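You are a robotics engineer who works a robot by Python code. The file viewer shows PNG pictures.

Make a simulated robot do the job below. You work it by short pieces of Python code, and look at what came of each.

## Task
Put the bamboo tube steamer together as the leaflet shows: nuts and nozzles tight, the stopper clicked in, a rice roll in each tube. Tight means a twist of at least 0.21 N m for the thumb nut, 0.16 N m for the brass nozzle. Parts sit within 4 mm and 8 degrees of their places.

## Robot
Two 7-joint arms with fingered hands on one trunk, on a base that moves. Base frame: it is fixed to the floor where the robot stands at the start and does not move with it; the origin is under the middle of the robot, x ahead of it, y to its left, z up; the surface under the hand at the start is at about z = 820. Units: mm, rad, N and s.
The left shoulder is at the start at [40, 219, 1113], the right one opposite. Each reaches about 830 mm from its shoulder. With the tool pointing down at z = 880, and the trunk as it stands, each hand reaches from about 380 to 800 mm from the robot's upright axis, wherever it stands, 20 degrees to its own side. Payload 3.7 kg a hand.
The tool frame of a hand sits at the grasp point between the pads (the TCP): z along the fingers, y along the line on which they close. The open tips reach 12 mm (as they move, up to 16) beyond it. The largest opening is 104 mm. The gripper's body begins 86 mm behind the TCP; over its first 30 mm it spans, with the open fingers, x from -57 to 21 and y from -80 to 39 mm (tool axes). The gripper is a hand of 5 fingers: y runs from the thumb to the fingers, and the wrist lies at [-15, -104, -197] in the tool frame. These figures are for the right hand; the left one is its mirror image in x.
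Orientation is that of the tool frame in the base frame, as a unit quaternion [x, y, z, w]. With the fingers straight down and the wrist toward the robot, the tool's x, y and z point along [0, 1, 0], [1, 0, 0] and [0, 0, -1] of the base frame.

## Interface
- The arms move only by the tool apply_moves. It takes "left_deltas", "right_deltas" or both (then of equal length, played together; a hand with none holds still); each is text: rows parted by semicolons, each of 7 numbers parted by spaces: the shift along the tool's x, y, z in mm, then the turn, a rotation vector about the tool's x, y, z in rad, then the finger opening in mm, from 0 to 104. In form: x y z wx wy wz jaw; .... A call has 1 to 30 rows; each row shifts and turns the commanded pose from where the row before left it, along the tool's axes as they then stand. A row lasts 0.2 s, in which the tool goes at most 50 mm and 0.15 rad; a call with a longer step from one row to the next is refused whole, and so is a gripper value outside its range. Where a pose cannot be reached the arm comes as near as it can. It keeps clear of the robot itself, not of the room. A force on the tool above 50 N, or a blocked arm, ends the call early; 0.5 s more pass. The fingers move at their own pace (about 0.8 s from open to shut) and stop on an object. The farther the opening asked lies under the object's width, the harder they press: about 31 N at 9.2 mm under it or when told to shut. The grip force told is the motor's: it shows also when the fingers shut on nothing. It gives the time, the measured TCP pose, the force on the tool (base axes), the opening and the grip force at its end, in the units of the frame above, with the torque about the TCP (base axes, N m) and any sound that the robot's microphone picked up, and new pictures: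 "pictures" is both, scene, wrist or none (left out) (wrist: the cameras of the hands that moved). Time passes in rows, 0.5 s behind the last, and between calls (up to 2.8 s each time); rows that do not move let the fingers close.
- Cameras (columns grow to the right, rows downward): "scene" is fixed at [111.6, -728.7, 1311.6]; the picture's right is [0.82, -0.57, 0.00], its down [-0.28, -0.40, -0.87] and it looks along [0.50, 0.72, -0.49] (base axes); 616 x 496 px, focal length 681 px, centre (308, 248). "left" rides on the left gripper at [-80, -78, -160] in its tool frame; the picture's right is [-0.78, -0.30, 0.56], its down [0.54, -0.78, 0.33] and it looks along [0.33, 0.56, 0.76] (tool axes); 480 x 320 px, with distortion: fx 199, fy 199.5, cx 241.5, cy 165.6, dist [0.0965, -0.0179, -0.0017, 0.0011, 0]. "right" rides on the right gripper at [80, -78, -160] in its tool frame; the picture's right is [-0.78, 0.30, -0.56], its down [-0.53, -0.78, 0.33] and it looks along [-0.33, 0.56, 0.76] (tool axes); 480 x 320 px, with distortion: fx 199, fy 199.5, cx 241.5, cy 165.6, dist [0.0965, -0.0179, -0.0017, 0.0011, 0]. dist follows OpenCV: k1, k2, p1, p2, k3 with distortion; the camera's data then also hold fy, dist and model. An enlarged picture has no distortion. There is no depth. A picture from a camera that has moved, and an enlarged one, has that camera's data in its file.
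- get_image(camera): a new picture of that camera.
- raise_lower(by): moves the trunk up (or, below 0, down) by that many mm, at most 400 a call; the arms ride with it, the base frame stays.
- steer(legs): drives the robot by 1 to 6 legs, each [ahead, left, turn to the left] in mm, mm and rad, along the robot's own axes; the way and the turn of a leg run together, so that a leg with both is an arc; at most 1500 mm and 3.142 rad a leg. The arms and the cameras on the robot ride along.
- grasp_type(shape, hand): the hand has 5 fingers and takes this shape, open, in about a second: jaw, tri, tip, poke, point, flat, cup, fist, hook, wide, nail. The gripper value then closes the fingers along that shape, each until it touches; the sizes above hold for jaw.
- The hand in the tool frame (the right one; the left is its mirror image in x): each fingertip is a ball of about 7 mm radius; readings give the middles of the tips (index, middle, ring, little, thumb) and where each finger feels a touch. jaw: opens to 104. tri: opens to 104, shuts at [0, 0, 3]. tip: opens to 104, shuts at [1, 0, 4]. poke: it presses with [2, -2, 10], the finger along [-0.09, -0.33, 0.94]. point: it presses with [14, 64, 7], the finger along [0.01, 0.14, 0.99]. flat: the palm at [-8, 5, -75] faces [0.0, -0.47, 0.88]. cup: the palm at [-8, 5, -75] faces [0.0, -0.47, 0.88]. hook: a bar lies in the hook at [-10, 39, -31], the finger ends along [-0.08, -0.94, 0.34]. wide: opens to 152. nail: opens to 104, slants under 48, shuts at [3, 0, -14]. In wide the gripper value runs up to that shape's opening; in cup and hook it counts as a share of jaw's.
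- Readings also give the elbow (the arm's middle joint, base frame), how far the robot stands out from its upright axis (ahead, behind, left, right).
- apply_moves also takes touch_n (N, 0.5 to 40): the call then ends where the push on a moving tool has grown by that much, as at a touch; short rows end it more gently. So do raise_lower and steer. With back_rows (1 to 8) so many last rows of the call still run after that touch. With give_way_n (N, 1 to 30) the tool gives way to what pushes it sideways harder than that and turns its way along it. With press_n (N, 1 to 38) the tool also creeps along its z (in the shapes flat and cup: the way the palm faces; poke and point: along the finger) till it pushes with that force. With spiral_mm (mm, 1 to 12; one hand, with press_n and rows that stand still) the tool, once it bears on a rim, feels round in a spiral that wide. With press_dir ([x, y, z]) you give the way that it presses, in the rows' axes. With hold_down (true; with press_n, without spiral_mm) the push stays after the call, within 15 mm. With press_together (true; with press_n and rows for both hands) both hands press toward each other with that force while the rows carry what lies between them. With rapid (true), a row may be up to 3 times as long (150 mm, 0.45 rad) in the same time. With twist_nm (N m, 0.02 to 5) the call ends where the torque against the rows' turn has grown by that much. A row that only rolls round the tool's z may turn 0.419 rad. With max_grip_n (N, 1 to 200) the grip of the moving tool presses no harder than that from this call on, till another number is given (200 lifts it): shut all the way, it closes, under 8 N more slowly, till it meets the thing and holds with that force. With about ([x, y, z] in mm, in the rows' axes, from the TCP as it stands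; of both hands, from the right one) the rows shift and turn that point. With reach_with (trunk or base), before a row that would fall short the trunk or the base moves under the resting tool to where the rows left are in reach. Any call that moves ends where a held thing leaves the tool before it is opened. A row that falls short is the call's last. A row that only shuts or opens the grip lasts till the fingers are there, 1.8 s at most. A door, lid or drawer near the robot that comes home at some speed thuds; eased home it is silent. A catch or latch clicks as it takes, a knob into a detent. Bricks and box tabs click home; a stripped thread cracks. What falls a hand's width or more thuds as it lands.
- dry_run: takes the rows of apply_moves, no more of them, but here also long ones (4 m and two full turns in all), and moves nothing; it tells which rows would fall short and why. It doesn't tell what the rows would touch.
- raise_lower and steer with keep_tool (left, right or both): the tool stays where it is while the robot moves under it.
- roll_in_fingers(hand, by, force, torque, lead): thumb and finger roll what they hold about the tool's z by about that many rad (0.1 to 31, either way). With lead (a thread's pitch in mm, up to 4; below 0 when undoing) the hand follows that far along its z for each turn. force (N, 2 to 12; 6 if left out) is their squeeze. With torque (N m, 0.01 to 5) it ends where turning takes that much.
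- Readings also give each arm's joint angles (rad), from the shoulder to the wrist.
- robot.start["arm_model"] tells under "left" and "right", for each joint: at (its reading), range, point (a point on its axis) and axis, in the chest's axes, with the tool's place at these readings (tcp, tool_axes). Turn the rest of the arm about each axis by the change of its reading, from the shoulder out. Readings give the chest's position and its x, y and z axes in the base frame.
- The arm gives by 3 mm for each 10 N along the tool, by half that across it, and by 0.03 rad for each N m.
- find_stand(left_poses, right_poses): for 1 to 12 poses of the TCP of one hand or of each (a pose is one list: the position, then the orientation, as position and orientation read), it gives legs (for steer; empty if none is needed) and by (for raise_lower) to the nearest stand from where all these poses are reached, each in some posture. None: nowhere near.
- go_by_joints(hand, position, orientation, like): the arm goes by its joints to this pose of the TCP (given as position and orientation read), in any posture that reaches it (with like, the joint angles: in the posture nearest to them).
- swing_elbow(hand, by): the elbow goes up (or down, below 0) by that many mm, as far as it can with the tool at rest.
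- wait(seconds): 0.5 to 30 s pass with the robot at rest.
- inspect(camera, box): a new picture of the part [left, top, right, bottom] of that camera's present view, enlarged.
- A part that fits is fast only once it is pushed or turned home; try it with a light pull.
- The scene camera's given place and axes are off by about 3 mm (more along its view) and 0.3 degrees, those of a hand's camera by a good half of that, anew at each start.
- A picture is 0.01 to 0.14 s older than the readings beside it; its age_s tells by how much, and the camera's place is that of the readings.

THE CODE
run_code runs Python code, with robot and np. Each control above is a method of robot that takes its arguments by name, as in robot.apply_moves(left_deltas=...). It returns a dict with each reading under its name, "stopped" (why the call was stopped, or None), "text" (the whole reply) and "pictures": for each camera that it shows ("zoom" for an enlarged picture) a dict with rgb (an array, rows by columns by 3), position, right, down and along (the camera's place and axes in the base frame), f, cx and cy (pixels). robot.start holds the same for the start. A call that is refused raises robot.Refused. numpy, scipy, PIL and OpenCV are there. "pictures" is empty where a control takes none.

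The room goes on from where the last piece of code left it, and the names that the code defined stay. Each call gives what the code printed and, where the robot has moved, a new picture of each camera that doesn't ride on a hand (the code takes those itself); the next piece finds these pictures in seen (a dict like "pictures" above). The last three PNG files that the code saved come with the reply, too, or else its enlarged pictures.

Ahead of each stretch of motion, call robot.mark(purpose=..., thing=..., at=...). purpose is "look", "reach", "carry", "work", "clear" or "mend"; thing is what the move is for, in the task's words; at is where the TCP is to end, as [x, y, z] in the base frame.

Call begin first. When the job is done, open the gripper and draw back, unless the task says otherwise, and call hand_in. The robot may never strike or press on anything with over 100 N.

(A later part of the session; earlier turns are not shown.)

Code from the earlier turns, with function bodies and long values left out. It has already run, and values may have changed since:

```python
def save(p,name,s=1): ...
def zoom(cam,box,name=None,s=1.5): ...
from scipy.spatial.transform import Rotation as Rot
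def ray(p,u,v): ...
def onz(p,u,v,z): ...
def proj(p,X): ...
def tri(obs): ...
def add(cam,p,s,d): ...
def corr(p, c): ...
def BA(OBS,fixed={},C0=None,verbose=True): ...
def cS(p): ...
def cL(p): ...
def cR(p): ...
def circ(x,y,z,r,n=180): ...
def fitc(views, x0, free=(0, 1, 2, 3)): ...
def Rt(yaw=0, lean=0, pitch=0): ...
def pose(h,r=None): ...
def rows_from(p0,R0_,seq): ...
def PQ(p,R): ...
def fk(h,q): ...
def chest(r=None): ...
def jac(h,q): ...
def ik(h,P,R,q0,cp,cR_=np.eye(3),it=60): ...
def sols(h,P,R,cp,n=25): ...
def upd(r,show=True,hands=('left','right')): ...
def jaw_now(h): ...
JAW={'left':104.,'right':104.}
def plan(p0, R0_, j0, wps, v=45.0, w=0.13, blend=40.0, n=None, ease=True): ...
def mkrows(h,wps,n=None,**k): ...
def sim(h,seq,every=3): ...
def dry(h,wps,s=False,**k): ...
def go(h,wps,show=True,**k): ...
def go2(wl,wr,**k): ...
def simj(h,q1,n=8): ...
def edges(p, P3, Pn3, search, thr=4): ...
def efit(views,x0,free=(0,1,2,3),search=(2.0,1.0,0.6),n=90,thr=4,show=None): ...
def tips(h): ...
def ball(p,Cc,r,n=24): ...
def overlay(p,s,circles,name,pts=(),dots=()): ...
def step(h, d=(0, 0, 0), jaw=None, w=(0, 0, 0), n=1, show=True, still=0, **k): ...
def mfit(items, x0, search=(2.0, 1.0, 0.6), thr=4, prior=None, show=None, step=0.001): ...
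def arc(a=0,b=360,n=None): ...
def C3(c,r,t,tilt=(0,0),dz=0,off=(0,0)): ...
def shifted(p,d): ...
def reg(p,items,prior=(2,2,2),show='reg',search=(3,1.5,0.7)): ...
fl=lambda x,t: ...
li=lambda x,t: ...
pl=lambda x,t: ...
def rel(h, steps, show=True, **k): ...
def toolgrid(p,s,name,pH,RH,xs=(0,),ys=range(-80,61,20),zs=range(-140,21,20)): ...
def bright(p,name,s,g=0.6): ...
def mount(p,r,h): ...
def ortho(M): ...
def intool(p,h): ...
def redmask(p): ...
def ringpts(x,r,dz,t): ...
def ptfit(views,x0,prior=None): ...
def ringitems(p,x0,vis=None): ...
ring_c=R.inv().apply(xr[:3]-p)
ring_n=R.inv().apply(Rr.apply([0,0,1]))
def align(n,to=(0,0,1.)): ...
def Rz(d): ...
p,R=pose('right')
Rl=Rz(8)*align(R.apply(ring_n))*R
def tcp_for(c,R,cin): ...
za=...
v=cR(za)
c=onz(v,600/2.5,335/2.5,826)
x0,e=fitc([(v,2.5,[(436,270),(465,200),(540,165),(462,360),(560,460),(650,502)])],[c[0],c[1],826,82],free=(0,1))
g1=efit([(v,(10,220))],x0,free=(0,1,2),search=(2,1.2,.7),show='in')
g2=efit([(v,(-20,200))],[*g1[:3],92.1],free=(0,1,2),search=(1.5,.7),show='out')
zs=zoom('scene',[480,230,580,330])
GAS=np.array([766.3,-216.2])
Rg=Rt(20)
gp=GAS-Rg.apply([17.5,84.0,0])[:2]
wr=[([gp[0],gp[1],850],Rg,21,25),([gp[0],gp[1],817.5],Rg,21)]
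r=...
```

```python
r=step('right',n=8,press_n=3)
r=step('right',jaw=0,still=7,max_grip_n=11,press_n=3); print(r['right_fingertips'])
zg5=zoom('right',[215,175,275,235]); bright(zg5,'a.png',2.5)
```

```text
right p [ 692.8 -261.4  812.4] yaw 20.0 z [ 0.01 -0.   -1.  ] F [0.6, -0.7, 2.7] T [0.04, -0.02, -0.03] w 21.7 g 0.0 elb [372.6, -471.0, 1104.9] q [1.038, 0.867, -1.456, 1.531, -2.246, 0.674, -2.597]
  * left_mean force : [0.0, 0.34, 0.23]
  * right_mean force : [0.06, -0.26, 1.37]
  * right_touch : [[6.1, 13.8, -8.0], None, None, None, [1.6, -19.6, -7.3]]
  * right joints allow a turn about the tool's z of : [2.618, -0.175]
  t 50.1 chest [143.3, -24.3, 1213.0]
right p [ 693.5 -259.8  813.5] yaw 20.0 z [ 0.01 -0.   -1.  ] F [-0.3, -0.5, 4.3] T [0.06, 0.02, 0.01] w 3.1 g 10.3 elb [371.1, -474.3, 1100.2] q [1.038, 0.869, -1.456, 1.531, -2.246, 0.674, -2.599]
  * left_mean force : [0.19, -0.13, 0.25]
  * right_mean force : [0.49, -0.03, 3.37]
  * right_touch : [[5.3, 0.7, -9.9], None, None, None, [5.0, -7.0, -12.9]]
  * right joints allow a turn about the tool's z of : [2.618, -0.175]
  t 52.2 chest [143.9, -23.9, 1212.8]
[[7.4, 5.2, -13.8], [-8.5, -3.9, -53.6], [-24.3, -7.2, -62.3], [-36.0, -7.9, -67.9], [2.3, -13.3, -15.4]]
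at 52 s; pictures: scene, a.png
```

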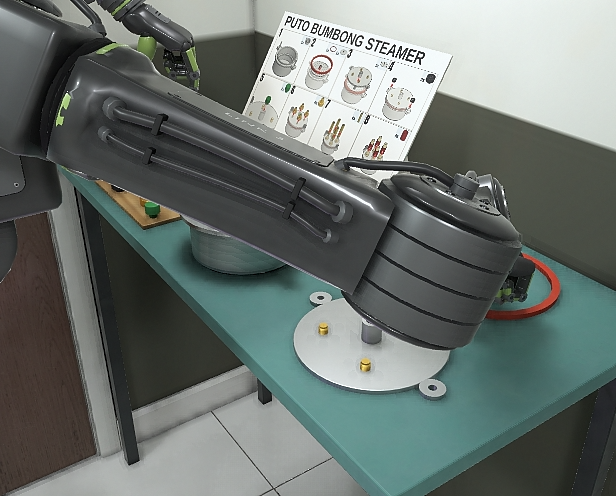

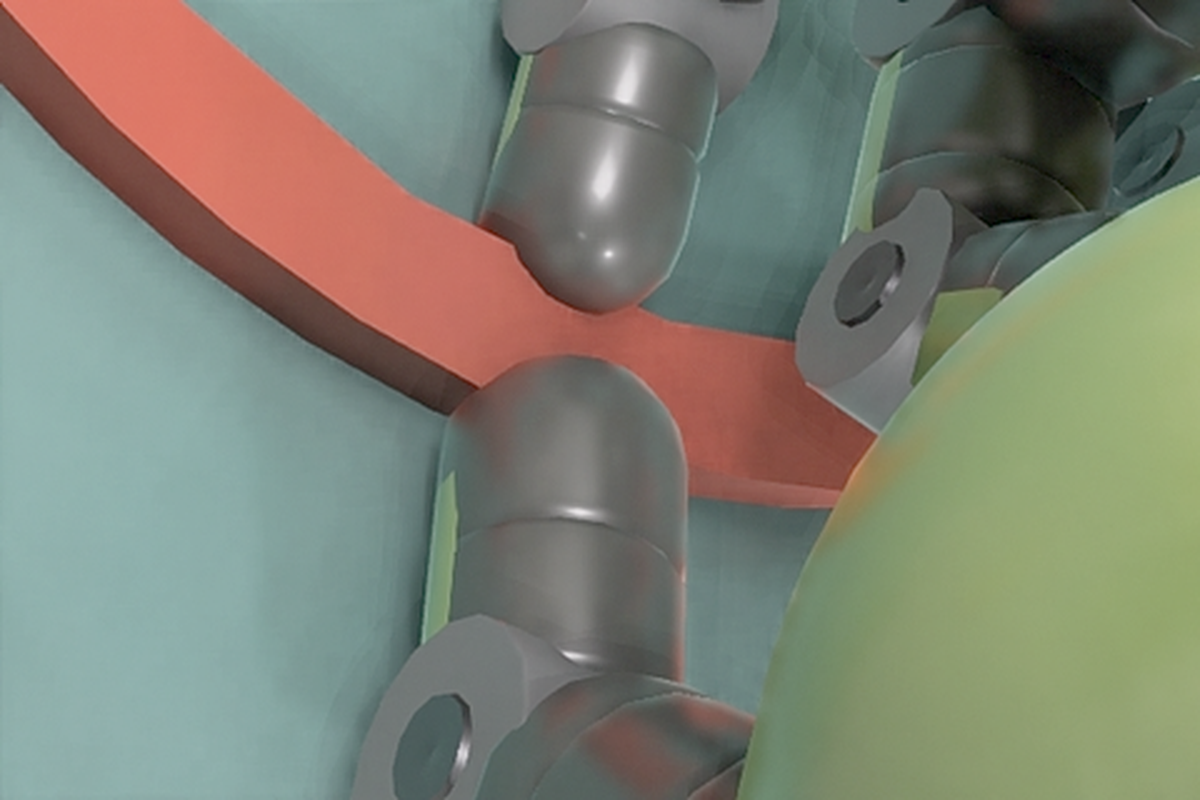

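```python
def ring_intool(z,x0,show='ring'):
    vt=cR(intool(z,'right'))
    return mfit([(vt,(lambda x,t:C3(x,92.1,t,tilt=x[3:5])),arc(-75,110)),(vt,(lambda x,t:C3(x,82,t,tilt=x[3:5])),arc(-75,110))],x0,search=(6,4,2,1,.7),show=show),vt
zq=zoom('right',[130,60,330,260]); x_t,vt=ring_intool(zq,[17,83,-12.5,0,0.],'on table')
robot.mark(purpose='carry',thing='red gasket ring',at=[470,-6,893])
r=rel('right',[((0,0,4),),((0,0,7),),((0,0,8),),((0,0,8),),((0,0,7),),((0,0,4),)]); print(r['right_fingertips'])
zq=zoom('right',[130,60,330,260],'a.png',2.5)
zg5=zoom('right',[215,175,275,235]); bright(zg5,'b.png',2.5)
zs=zoom('scene',[480,210,600,330],'c.png',1.5)
```

```text
on table [ 17.51  83.4  -13.52   0.27   0.16] [(33, 0.03), (45, 0.12)]
right p [ 692.2 -261.   849. ] yaw 20.0 z [ 0.   -0.01 -1.  ] F [-0.4, -0.7, -0.4] T [-0.06, 0.01, 0.0] w 2.0 g 10.8 elb [371.5, -480.1, 1119.5] q [1.098, 0.906, -1.44, 1.606, -2.199, 0.752, -2.606]
  * right_touch : [[5.1, 0.7, -11.2], None, None, None, [-0.1, -7.2, -8.1]]
  * right joints allow a turn about the tool's z of : [2.793, -0.175]
  t 53.8 chest [143.0, -23.7, 1213.2]
[[6.0, 5.5, -13.5], [-8.7, -1.8, -58.9], [-25.1, -4.3, -65.9], [-36.8, -5.3, -69.5], [2.3, -13.3, -15.4]]
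at 54 s; pictures: scene, a.png, b.png, c.png
```

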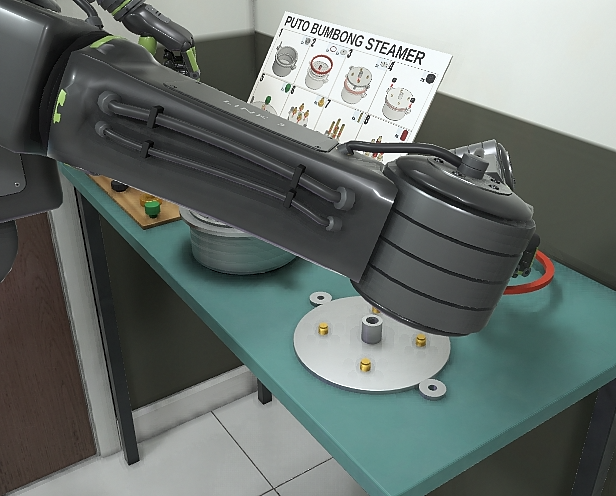

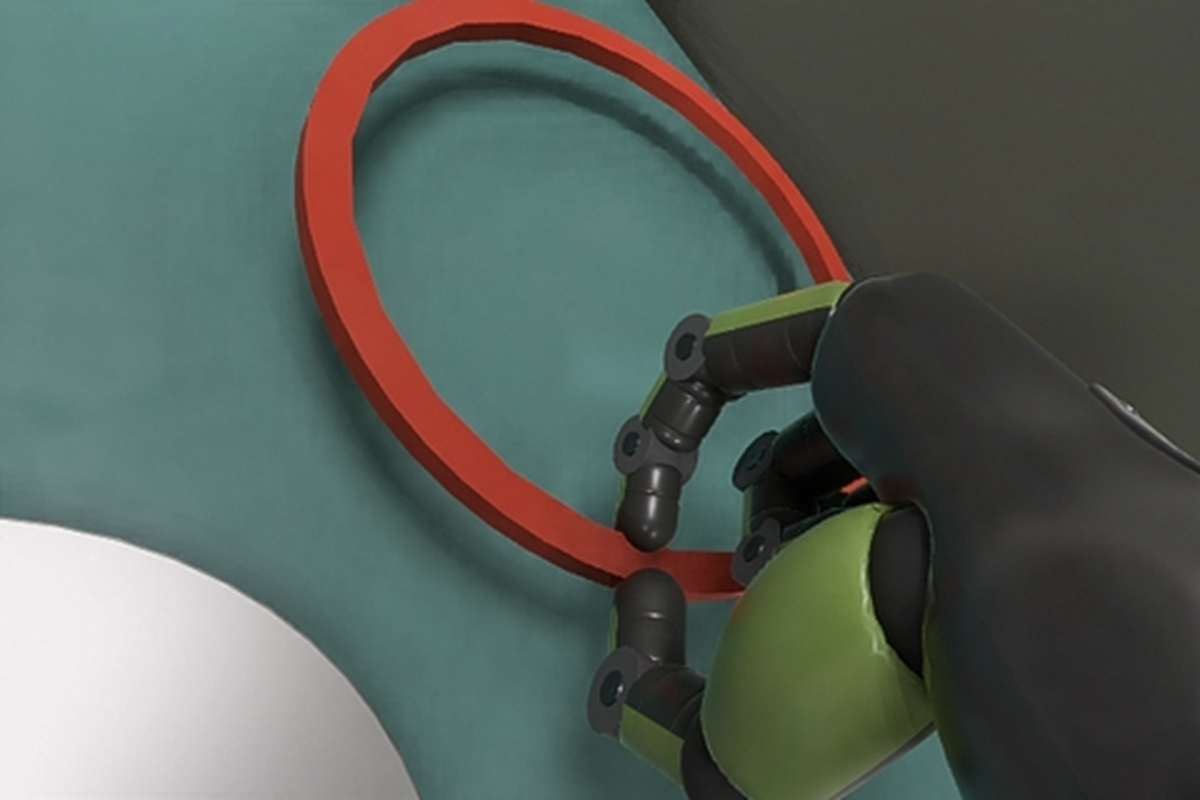

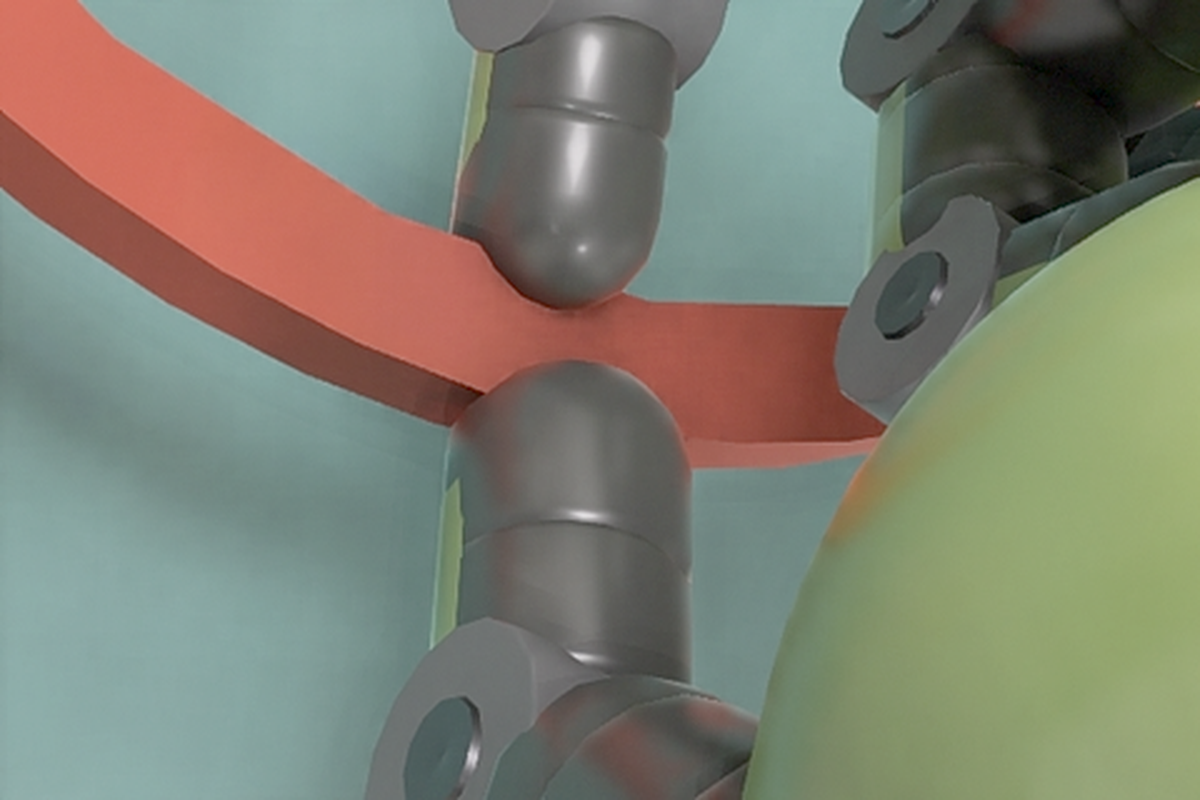

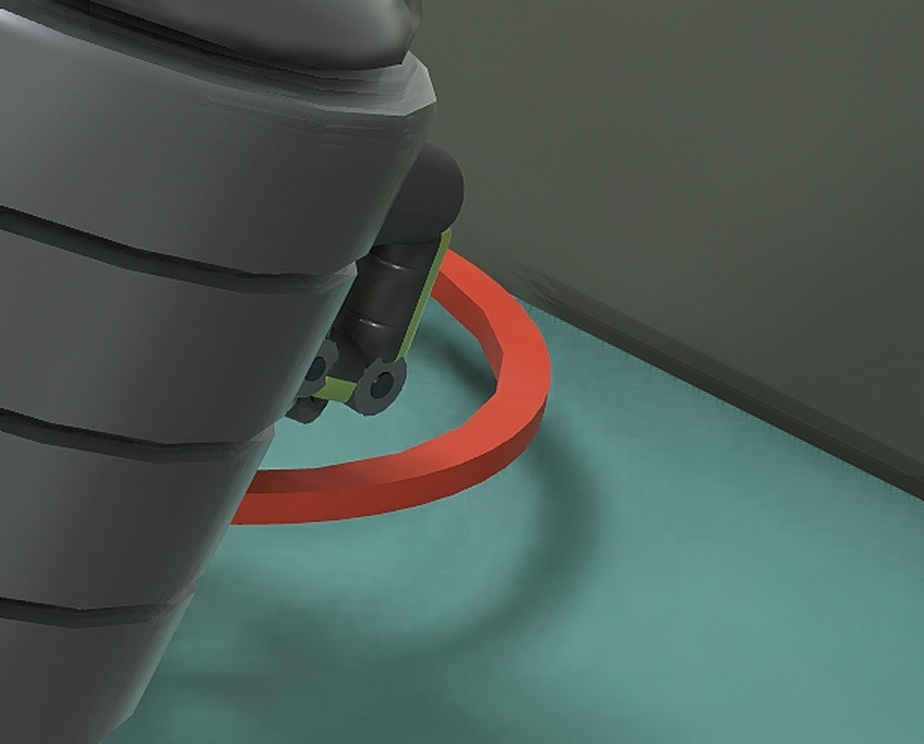

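```python
vt=cR(intool(zq,'right'))
x1,e=ptfit([(vt,2.5,82,0,[(352,145),(354,222),(382,312),(437,395),(512,470),(372,88),(410,47),(465,25),(600,48),(700,110),(832,282)]),(vt,2.5,92,0,[(850,278),(750,128),(620,33),(303,170)])],[25,80,-5,-5,0.]); print(x1,e)
x1,vt=ring_intool(zq,x1,'lifted')
r=upd(robot.wait(seconds=2),hands=('right',)); print(r['right_fingertips'])
zq2=zoom('right',[130,60,330,260]); x2,vt=ring_intool(zq2,x1,'after 2 s')
overlay(vt,2.5,[],'a.png',dots=[ringpts(x2,82,0,arc()),ringpts(x2,92,0,arc())])
zg5=zoom('right',[215,175,275,235]); bright(zg5,'b.png',2.5)
```

```text
[29.15 82.07 -2.96  5.2  -0.89] 0.8791412240919318
lifted [28.81 81.32 -4.27  5.7  -0.69] [(37, 0.03), (46, 0.11)]
right p [ 692.3 -260.8  848.7] yaw 20.0 z [ 0. -0. -1.] F [0.0, 0.2, -0.6] T [0.0, 0.05, 0.02] w 0.7 g 10.9 elb [371.5, -480.1, 1119.5] q [1.098, 0.906, -1.44, 1.606, -2.199, 0.752, -2.606]
  * left_mean force : [0.25, 0.17, 0.07]
  * right_mean force : [-0.24, -0.06, -0.33]
  * right_touch : [[2.4, -0.2, -8.9], None, None, None, [1.5, -8.3, -6.7]]
  t 55.8 chest [143.1, -23.8, 1213.2]
[[4.6, 4.7, -12.3], [-8.7, -1.8, -58.9], [-25.1, -4.3, -65.9], [-36.8, -5.3, -69.5], [4.2, -13.3, -13.9]]
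after 2 s [ 40.68  20.67 -76.82  22.82  11.45] [(12, 0.13), (5, 0.07)]
at 56 s; pictures: scene, a.png, b.png
```

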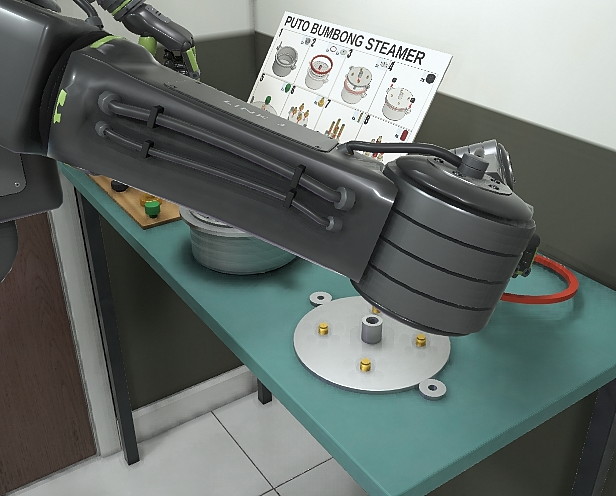

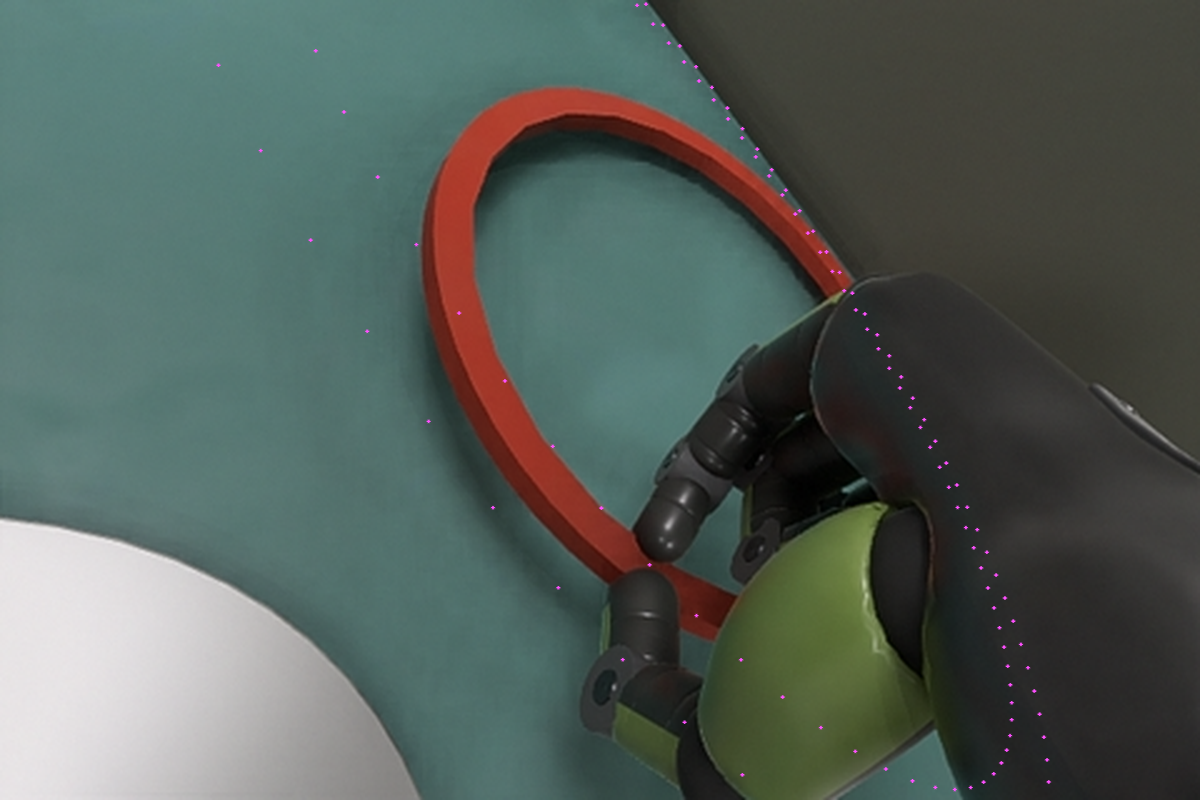

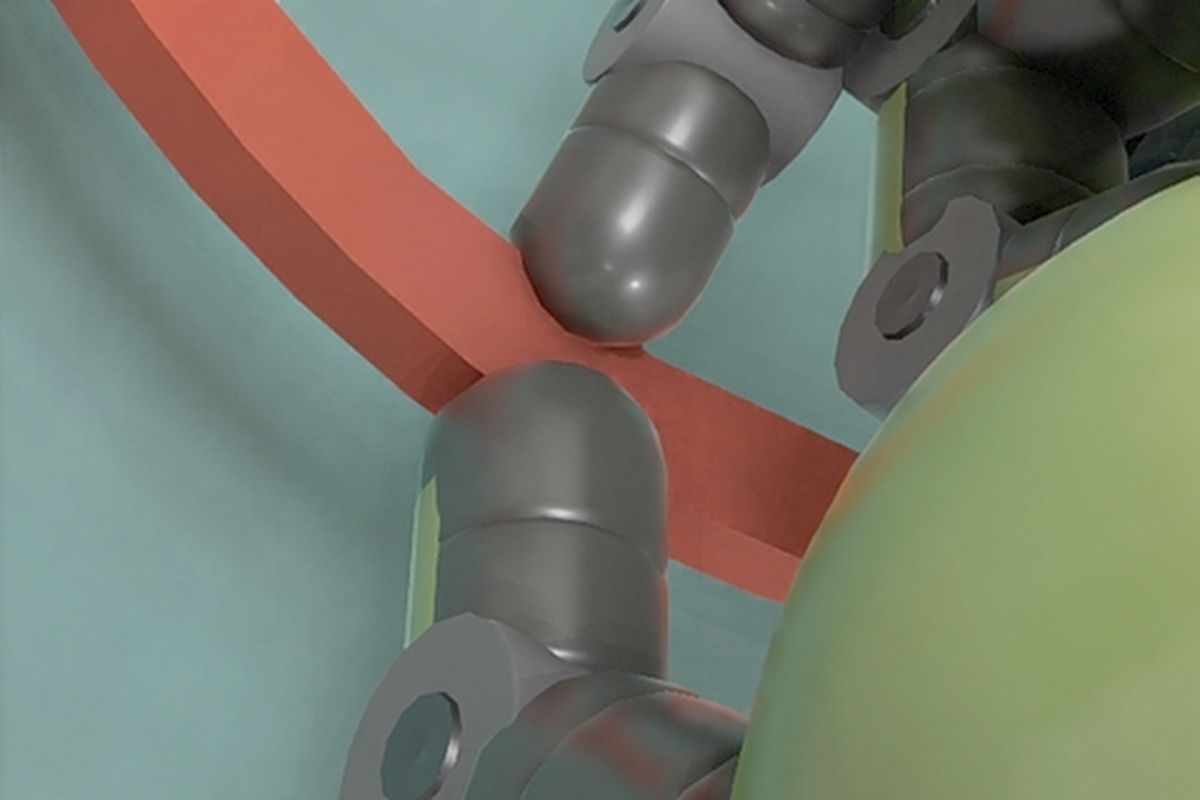

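```python
robot.mark(purpose='mend',thing='red gasket ring',at=[692,-261,817])
r=rel('right',[((0,0,-10),),((0,0,-12),),((0,0,-7),),((0,0,-3),)]); print(r['right_fingertips'])
r=step('right',jaw=20,show=False)
robot.mark(purpose='mend',thing='red gasket ring',at=[768,-235,880])
p,R=pose('right')
r=go('right',[([p[0]+3,p[1],850],Rt(20),24,20),([765,-232,885],Rt(20),70)],v=35)
r=upd(robot.grasp_type(shape='wide',hand='right'),hands=('right',)); print(r['right_fingertips']); JAW['right']=152.
R3=robot.get_image(camera='right')['pictures']['right']; save(R3,'a.png',2.5)
zs=zoom('scene',[460,190,616,340],'b.png',2)
```

```text
right p [ 693.3 -260.6  817.8] yaw 20.0 z [ 0.01 -0.   -1.  ] F [-0.1, -0.7, -1.0] T [0.01, -0.02, 0.02] w 0.5 g 10.8 elb [373.4, -473.7, 1106.9] q [1.045, 0.874, -1.452, 1.543, -2.241, 0.688, -2.601]
  * right_touch : [[0.9, -0.8, -8.7], None, None, None, [1.9, -7.4, -9.8]]
  * right joints allow a turn about the tool's z of : [2.618, -0.175]
  t 57.0 chest [143.1, -23.7, 1213.2]
[[4.6, 4.7, -12.3], [-8.7, -1.8, -58.9], [-25.1, -4.3, -65.9], [-36.8, -5.3, -69.5], [4.0, -14.3, -14.7]]
right p [ 764.5 -233.   883.1] yaw 20.0 z [-0. -0. -1.] F [0.5, 0.4, -0.1] T [0.03, 0.0, 0.01] w 70.0 g 0.0 elb [421.1, -434.6, 1129.5] q [1.216, 0.698, -1.415, 1.314, -2.025, 0.813, -2.784]
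  * right joints allow a turn about the tool's z of : [1.92, 0.0]
  t 60.4 chest [143.4, -23.4, 1213.2]
right p [ 764.6 -233.3  883. ] yaw 20.0 z [-0.  0. -1.] F [-0.3, -0.1, -0.1] T [-0.03, -0.05, -0.03] w 150.4 g 0.0 elb [421.1, -434.6, 1129.5] q [1.216, 0.698, -1.415, 1.312, -2.025, 0.813, -2.786]
  t 61.3 chest [143.5, -23.5, 1213.2]
[[5.4, 82.5, -14.0], [-10.7, 77.8, -10.0], [-28.7, 75.0, -12.7], [-48.2, 71.0, -28.5], [-1.3, -83.1, -13.6]]
at 61 s; pictures: scene, a.png, b.png
```

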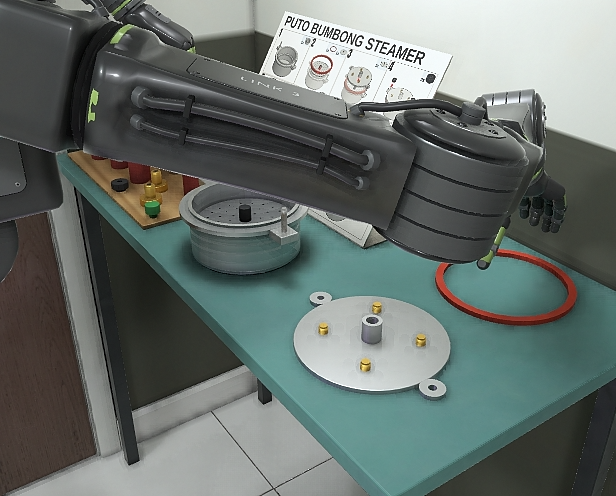

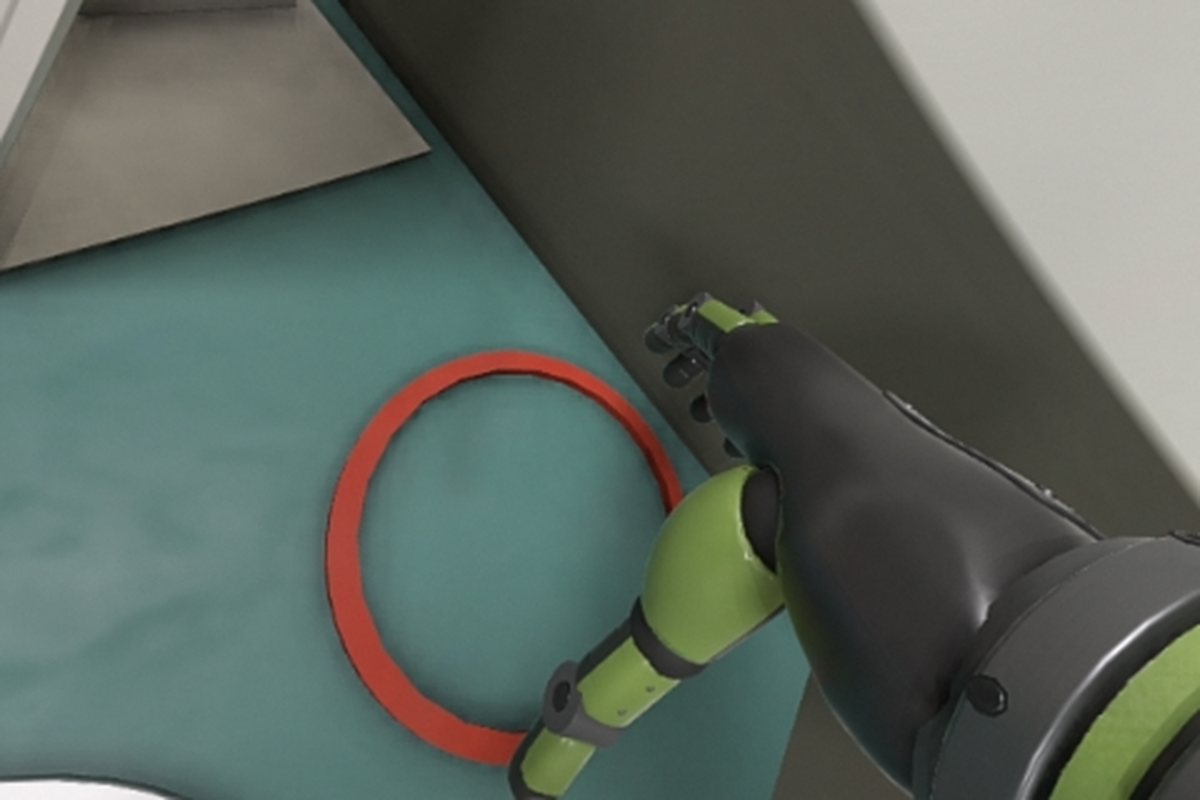

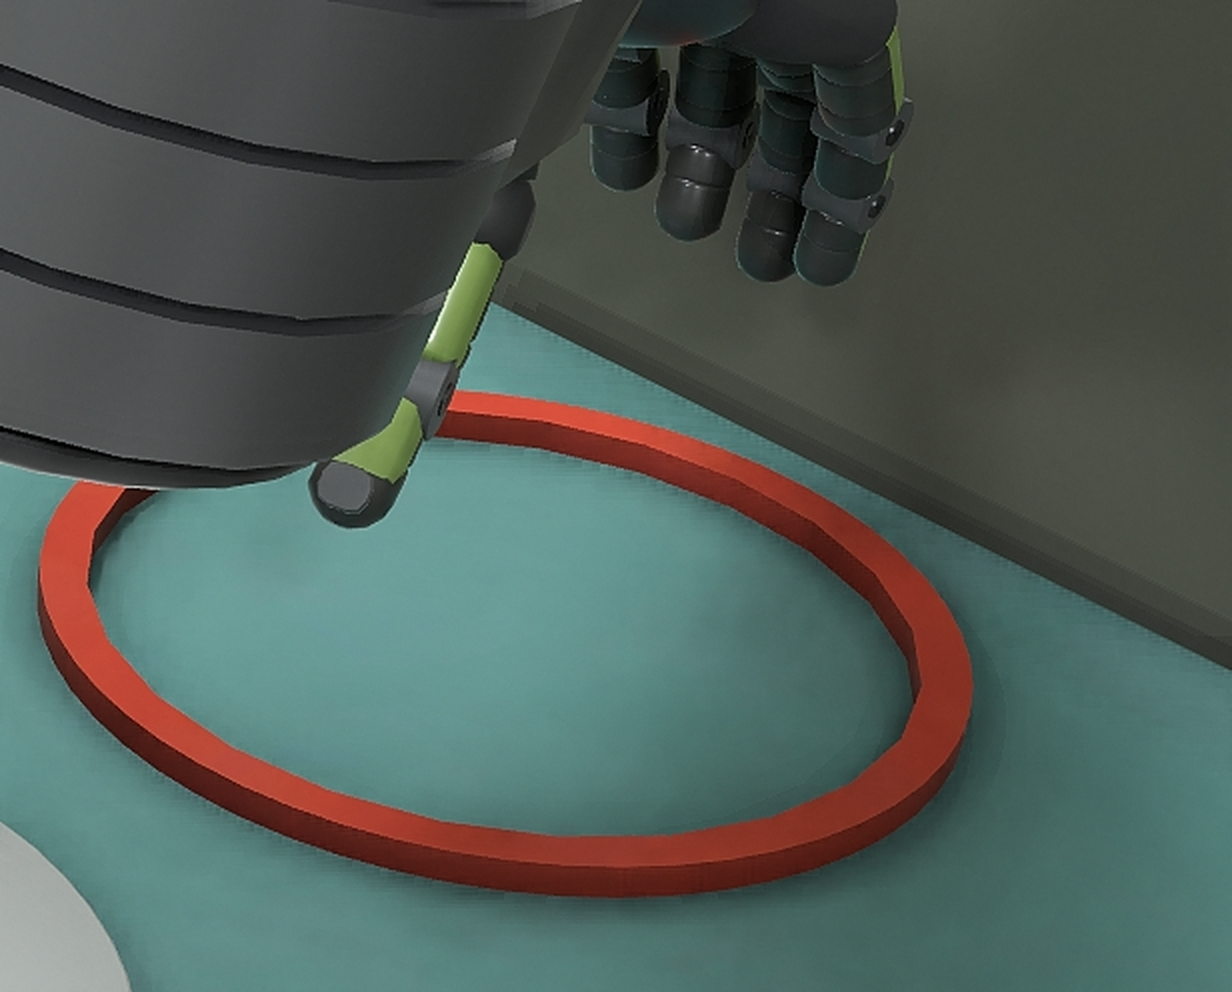

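```python
w=cS(zs)
x0,e=fitc([(w,2,[(90,570),(921,690),(550,835),(690,836),(820,523),(155,693)])],[765,-232,826,82],free=(0,1)); print(x0,e)
g3=efit([(w,(130,410))],x0,free=(0,1),search=(1.5,.7),show='scene')
za=zoom('right',[120,125,300,315]); g1=efit([(cR(za),(10,200))],[*g3[:3],92.1],free=(0,1,2),search=(3,1.5,.7),show='hand')
GAS=(g3[:2]+g1[:2])/2
def plan(p0,R0_,j0,wps,v=45.,w=0.13,blend=40.,n=None,ease=True,_old=plan):
    js=[j0]+[x[2] for x in wps if x[2] is not None]
    if max(js)<=104: return _old(p0,R0_,j0,wps,v,w,blend,n,ease)
    out=_old(p0,R0_,j0/2,[(x[0],x[1],None if x[2] is None else x[2]/2,*x[3:]) for x in wps],v,w,blend,n,ease)
    return [(a,b,c*2) for a,b,c in out]
Rw=Rt(15,lean=-8); print(Rw.as_matrix())
tgt=np.r_[GAS,835]-np.r_[Rw.apply([-1.5,0,-4])[:2],0]
robot.mark(purpose='mend',thing='red gasket ring',at=[float(tgt[0]),float(tgt[1]),822])
r=dry('right',[(tgt,Rw,126)],v=25)
r=go('right',[(tgt+[0,0,4],Rw,126)],v=25); print(r['right_fingertips']); print(tips('right'))
za=zoom('right',[150,90,330,320],'a.png',2.5); zs=zoom('scene',[430,210,590,340],'b.png',2)
```

```text
[ 772.48 -236.57  826.     82.  ] 0.89
scene [ 772.47 -235.88  826.     82.  ] n [69] med 0.09 in 0.94
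hand [ 772.9  -237.21  826.93   92.1 ] n [47] med 0.03 in 1.00
[[-0.26  0.97  0.04]
 [ 0.96  0.26 -0.13]
 [-0.14  0.   -0.99]]
3 rows: every row is in reach
right p [ 773.4 -234.   839.9] yaw 15.1 z [ 0.04 -0.13 -0.99] F [-0.2, 0.0, 0.1] T [0.0, 0.0, 0.02] w 136.4 g 0.0 elb [429.5, -413.3, 1109.3] q [1.169, 0.614, -1.475, 1.265, -2.321, 0.822, -2.548]
  * right joints allow a turn about the tool's z of : [1.745, -0.175]
  t 62.2 chest [145.3, -23.2, 1213.4]
[[5.7, 70.8, -5.3], [-11.0, 73.2, -5.0], [-28.4, 72.4, -6.3], [-42.9, 67.5, -25.8], [0.3, -74.0, -6.5]]
[[ 840.1  -209.45  844.54]
 [ 846.73 -224.84  846.49]
 [ 850.39 -241.54  850.11]
 [ 848.67 -254.17  871.37]
 [ 701.63 -252.12  846.14]]
at 62 s; pictures: scene, a.png, b.png
```

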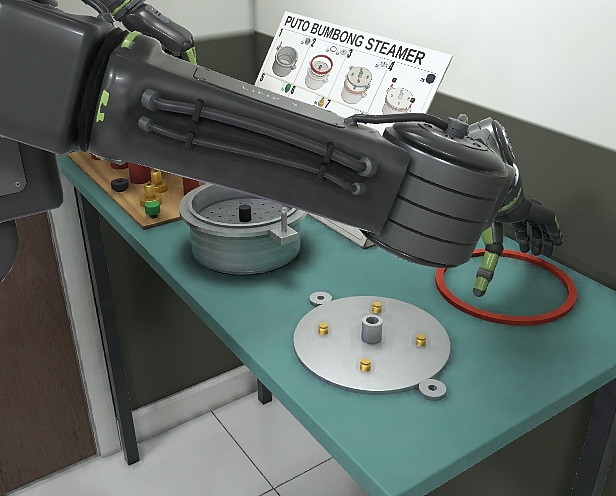

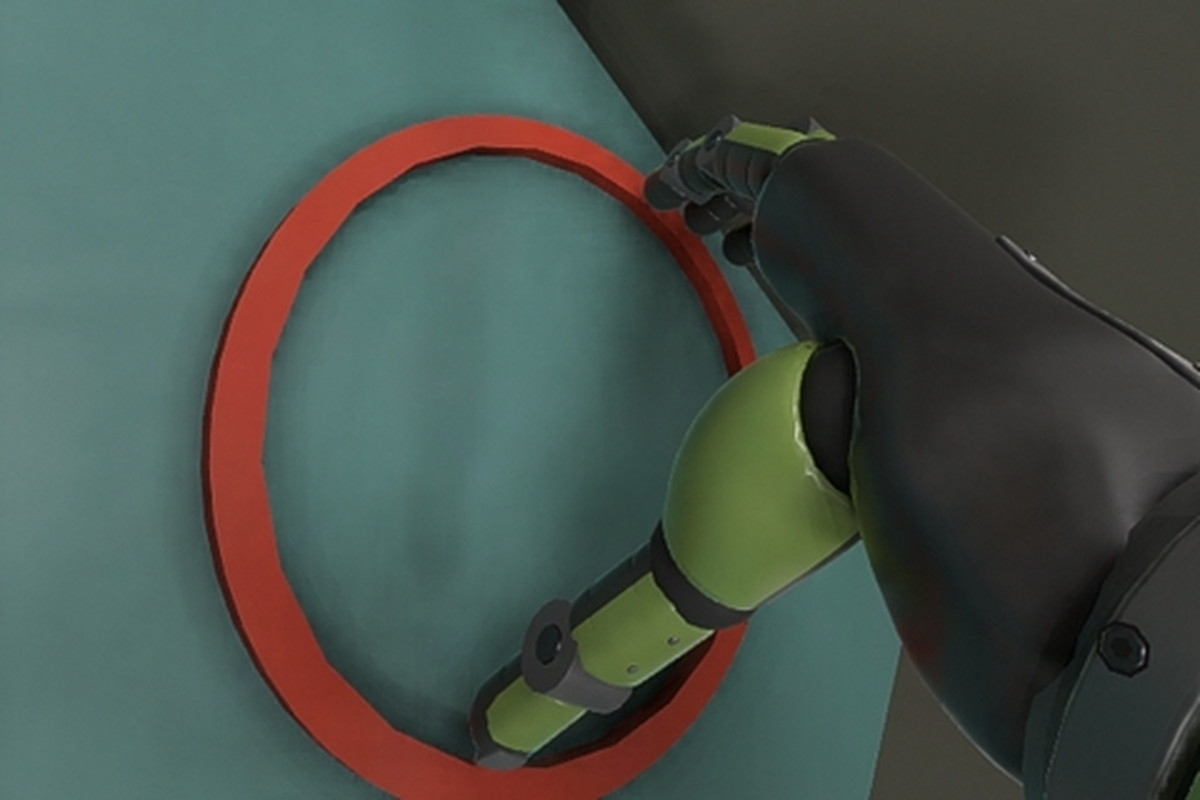

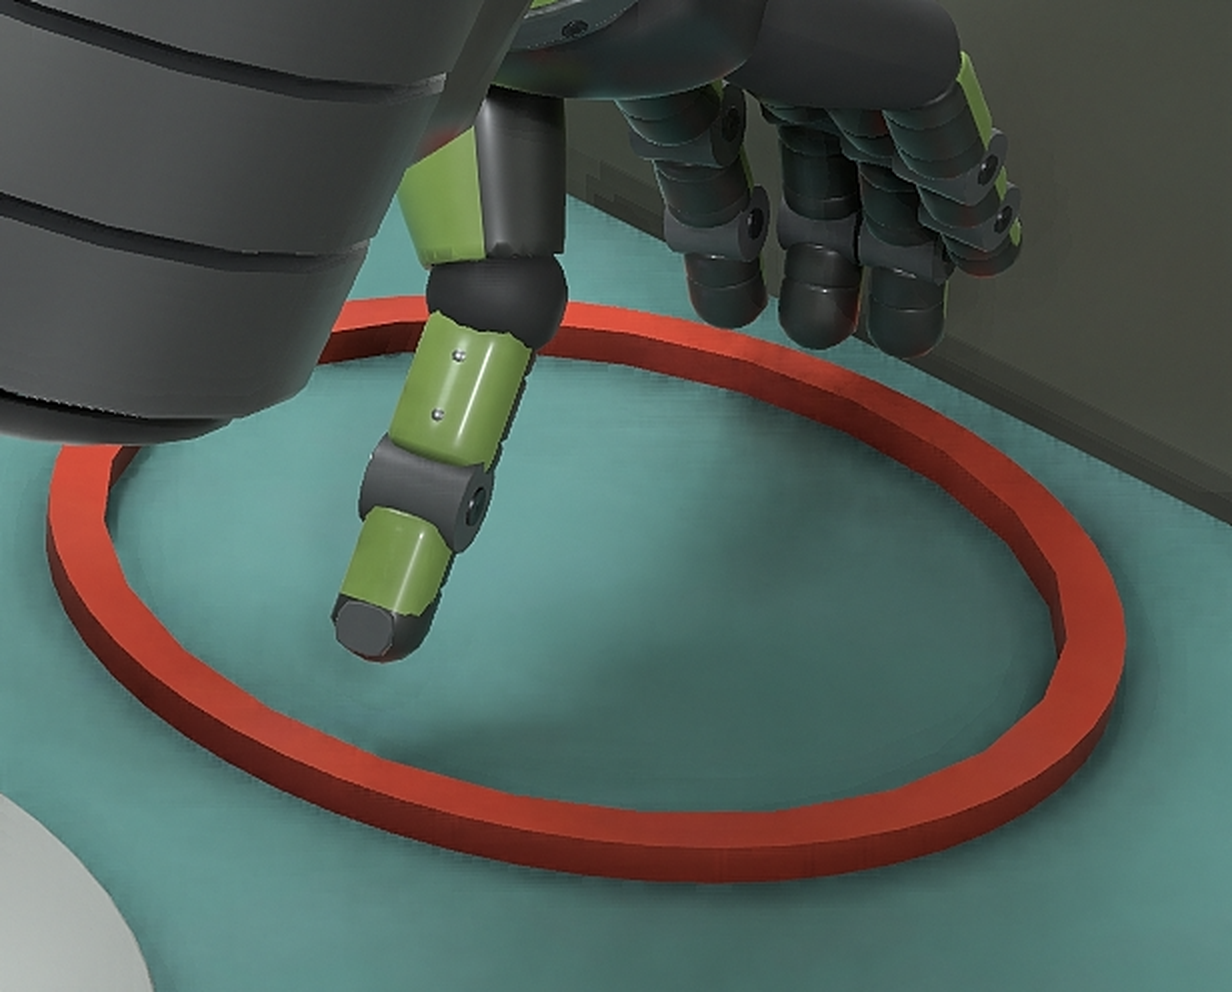

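```python
Rw=Rt(15,lean=1)
tgt=np.r_[GAS,829.5]-np.r_[Rw.apply([-13,-1,-4])[:2],0]; print(tgt)
robot.mark(purpose='mend',thing='red gasket ring',at=[float(tgt[0]),float(tgt[1]),824])
r=go('right',[(tgt+[0,0,10],Rw,118,5),(tgt,Rw,118)],v=10,w=0.08); print(r['right_fingertips'])
T=tips('right'); print(T,np.linalg.norm(T[:,:2]-GAS,axis=1))
za=zoom('right',[150,90,330,320],'a.png',2.5); zs=zoom('scene',[430,210,590,340],'b.png',2)
```

```text
[ 770.27 -223.66  829.5 ]
right p [ 769.4 -223.6  829.3] yaw 15.1 z [ 0.    0.01 -1.  ] F [0.6, -0.2, -0.9] T [0.01, -0.02, 0.01] w 119.0 g 0.1 elb [426.6, -415.7, 1103.3] q [1.134, 0.625, -1.442, 1.216, -2.157, 0.723, -2.637]
  * right joints allow a turn about the tool's z of : [1.745, -0.175]
  t 63.6 chest [145.2, -23.4, 1213.4]
[[6.5, 63.3, 0.7], [-10.6, 64.4, -0.4], [-27.7, 67.4, -3.7], [-43.2, 63.2, -23.1], [0.2, -59.0, 0.4]]
[[ 828.82 -200.81  828.94]
 [ 834.34 -217.05  829.86]
 [ 841.69 -232.81  832.99]
 [ 841.65 -249.09  852.2 ]
 [ 712.39 -238.78  828.65]] [66.54 64.66 69.1  70.09 60.34]
at 64 s; pictures: scene, a.png, b.png
```

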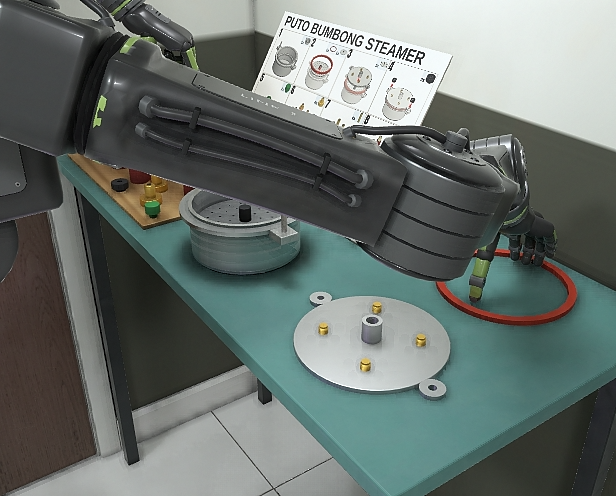

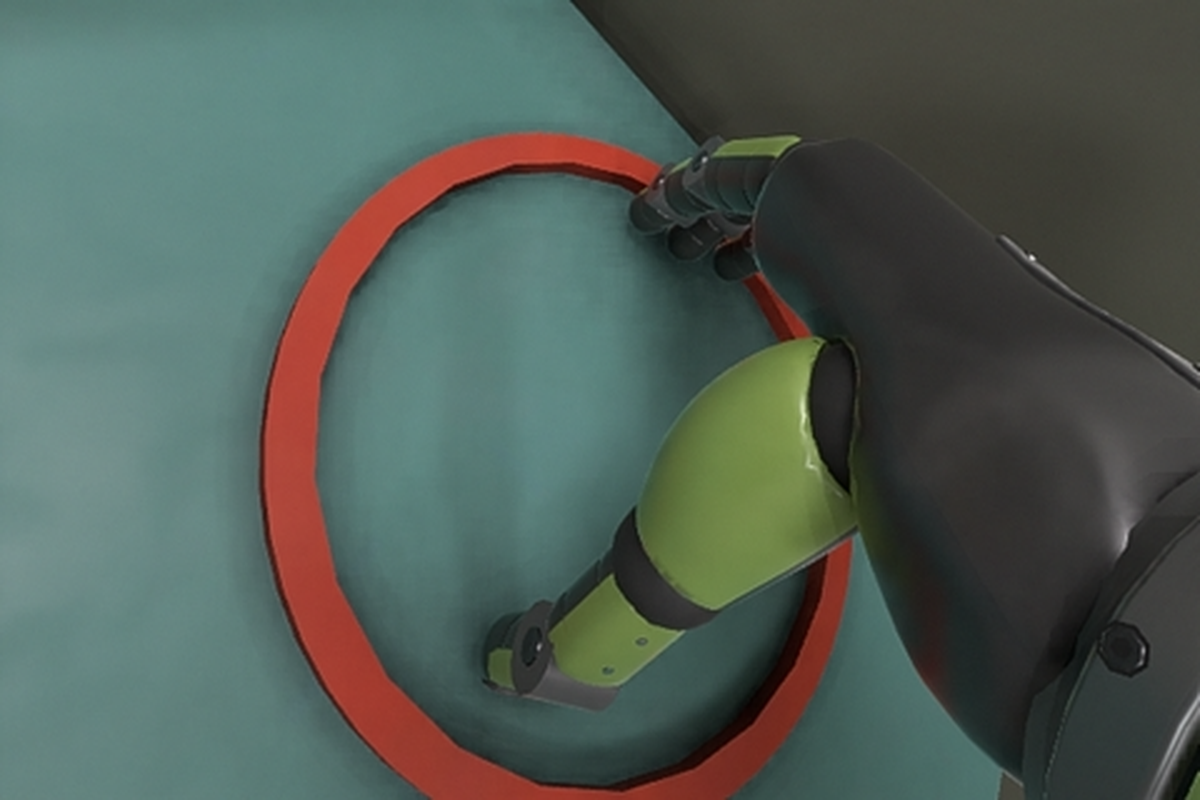

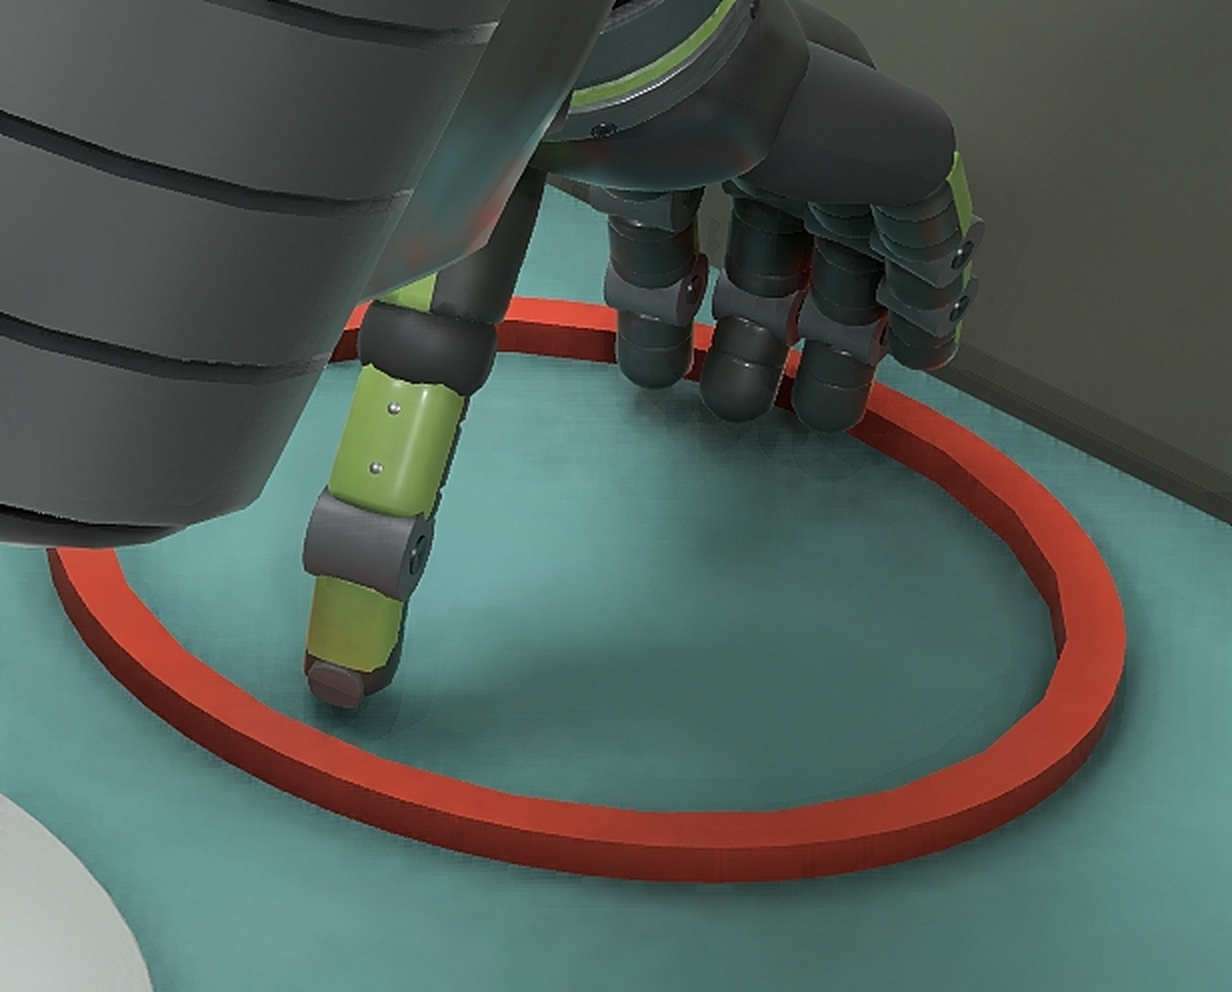

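```python
r=rel('right',[((0,0,0),None,128),((0,0,-1.5),None,128),((0,0,-2),None,128),((0,0,0),None,128)],show=False); print(r['right_gripper_width'],r['right_fingertips'])
r=step('right',n=7,press_n=4); print(r['right_fingertips'])
T=tips('right'); print(T,np.linalg.norm(T[:,:2]-GAS,axis=1))
za=zoom('right',[150,90,330,320],'a.png',2.5); zs=zoom('scene',[430,210,590,340],'b.png',2)
```

```text
128.0 [[6.2, 71.0, -3.8], [-11.4, 71.3, -4.4], [-28.7, 71.6, -6.5], [-43.2, 67.9, -28.9], [-0.4, -70.2, -4.8]]
right p [ 769.8 -224.4  823.2] yaw 15.1 z [ 0.01  0.01 -1.  ] F [-0.8, -0.1, 4.3] T [0.04, -0.26, -0.01] w 127.3 g 0.1 elb [426.2, -413.3, 1100.4] q [1.122, 0.618, -1.442, 1.203, -2.171, 0.702, -2.634]
  * left_mean force : [0.22, -0.01, -0.26]
  * right_mean force : [-0.5, -0.38, 2.85]
  * right_touch : [None, [-11.7, 75.2, 3.9], None, None, [0.1, -70.9, 2.2]]
  * right joints allow a turn about the tool's z of : [1.745, -0.175]
  t 66.5 chest [144.1, -23.5, 1214.3]
[[6.2, 71.0, -3.8], [-11.2, 71.9, -3.8], [-28.7, 71.6, -6.5], [-43.2, 67.9, -28.9], [-0.4, -70.7, -6.5]]
[[ 836.68 -199.95  828.04]
 [ 842.09 -216.51  827.91]
 [ 846.33 -233.52  830.46]
 [ 846.29 -248.74  852.69]
 [ 701.58 -243.29  828.71]] [73.72 72.23 73.71 74.6  71.42]
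at 66 s; pictures: scene, a.png, b.png
```

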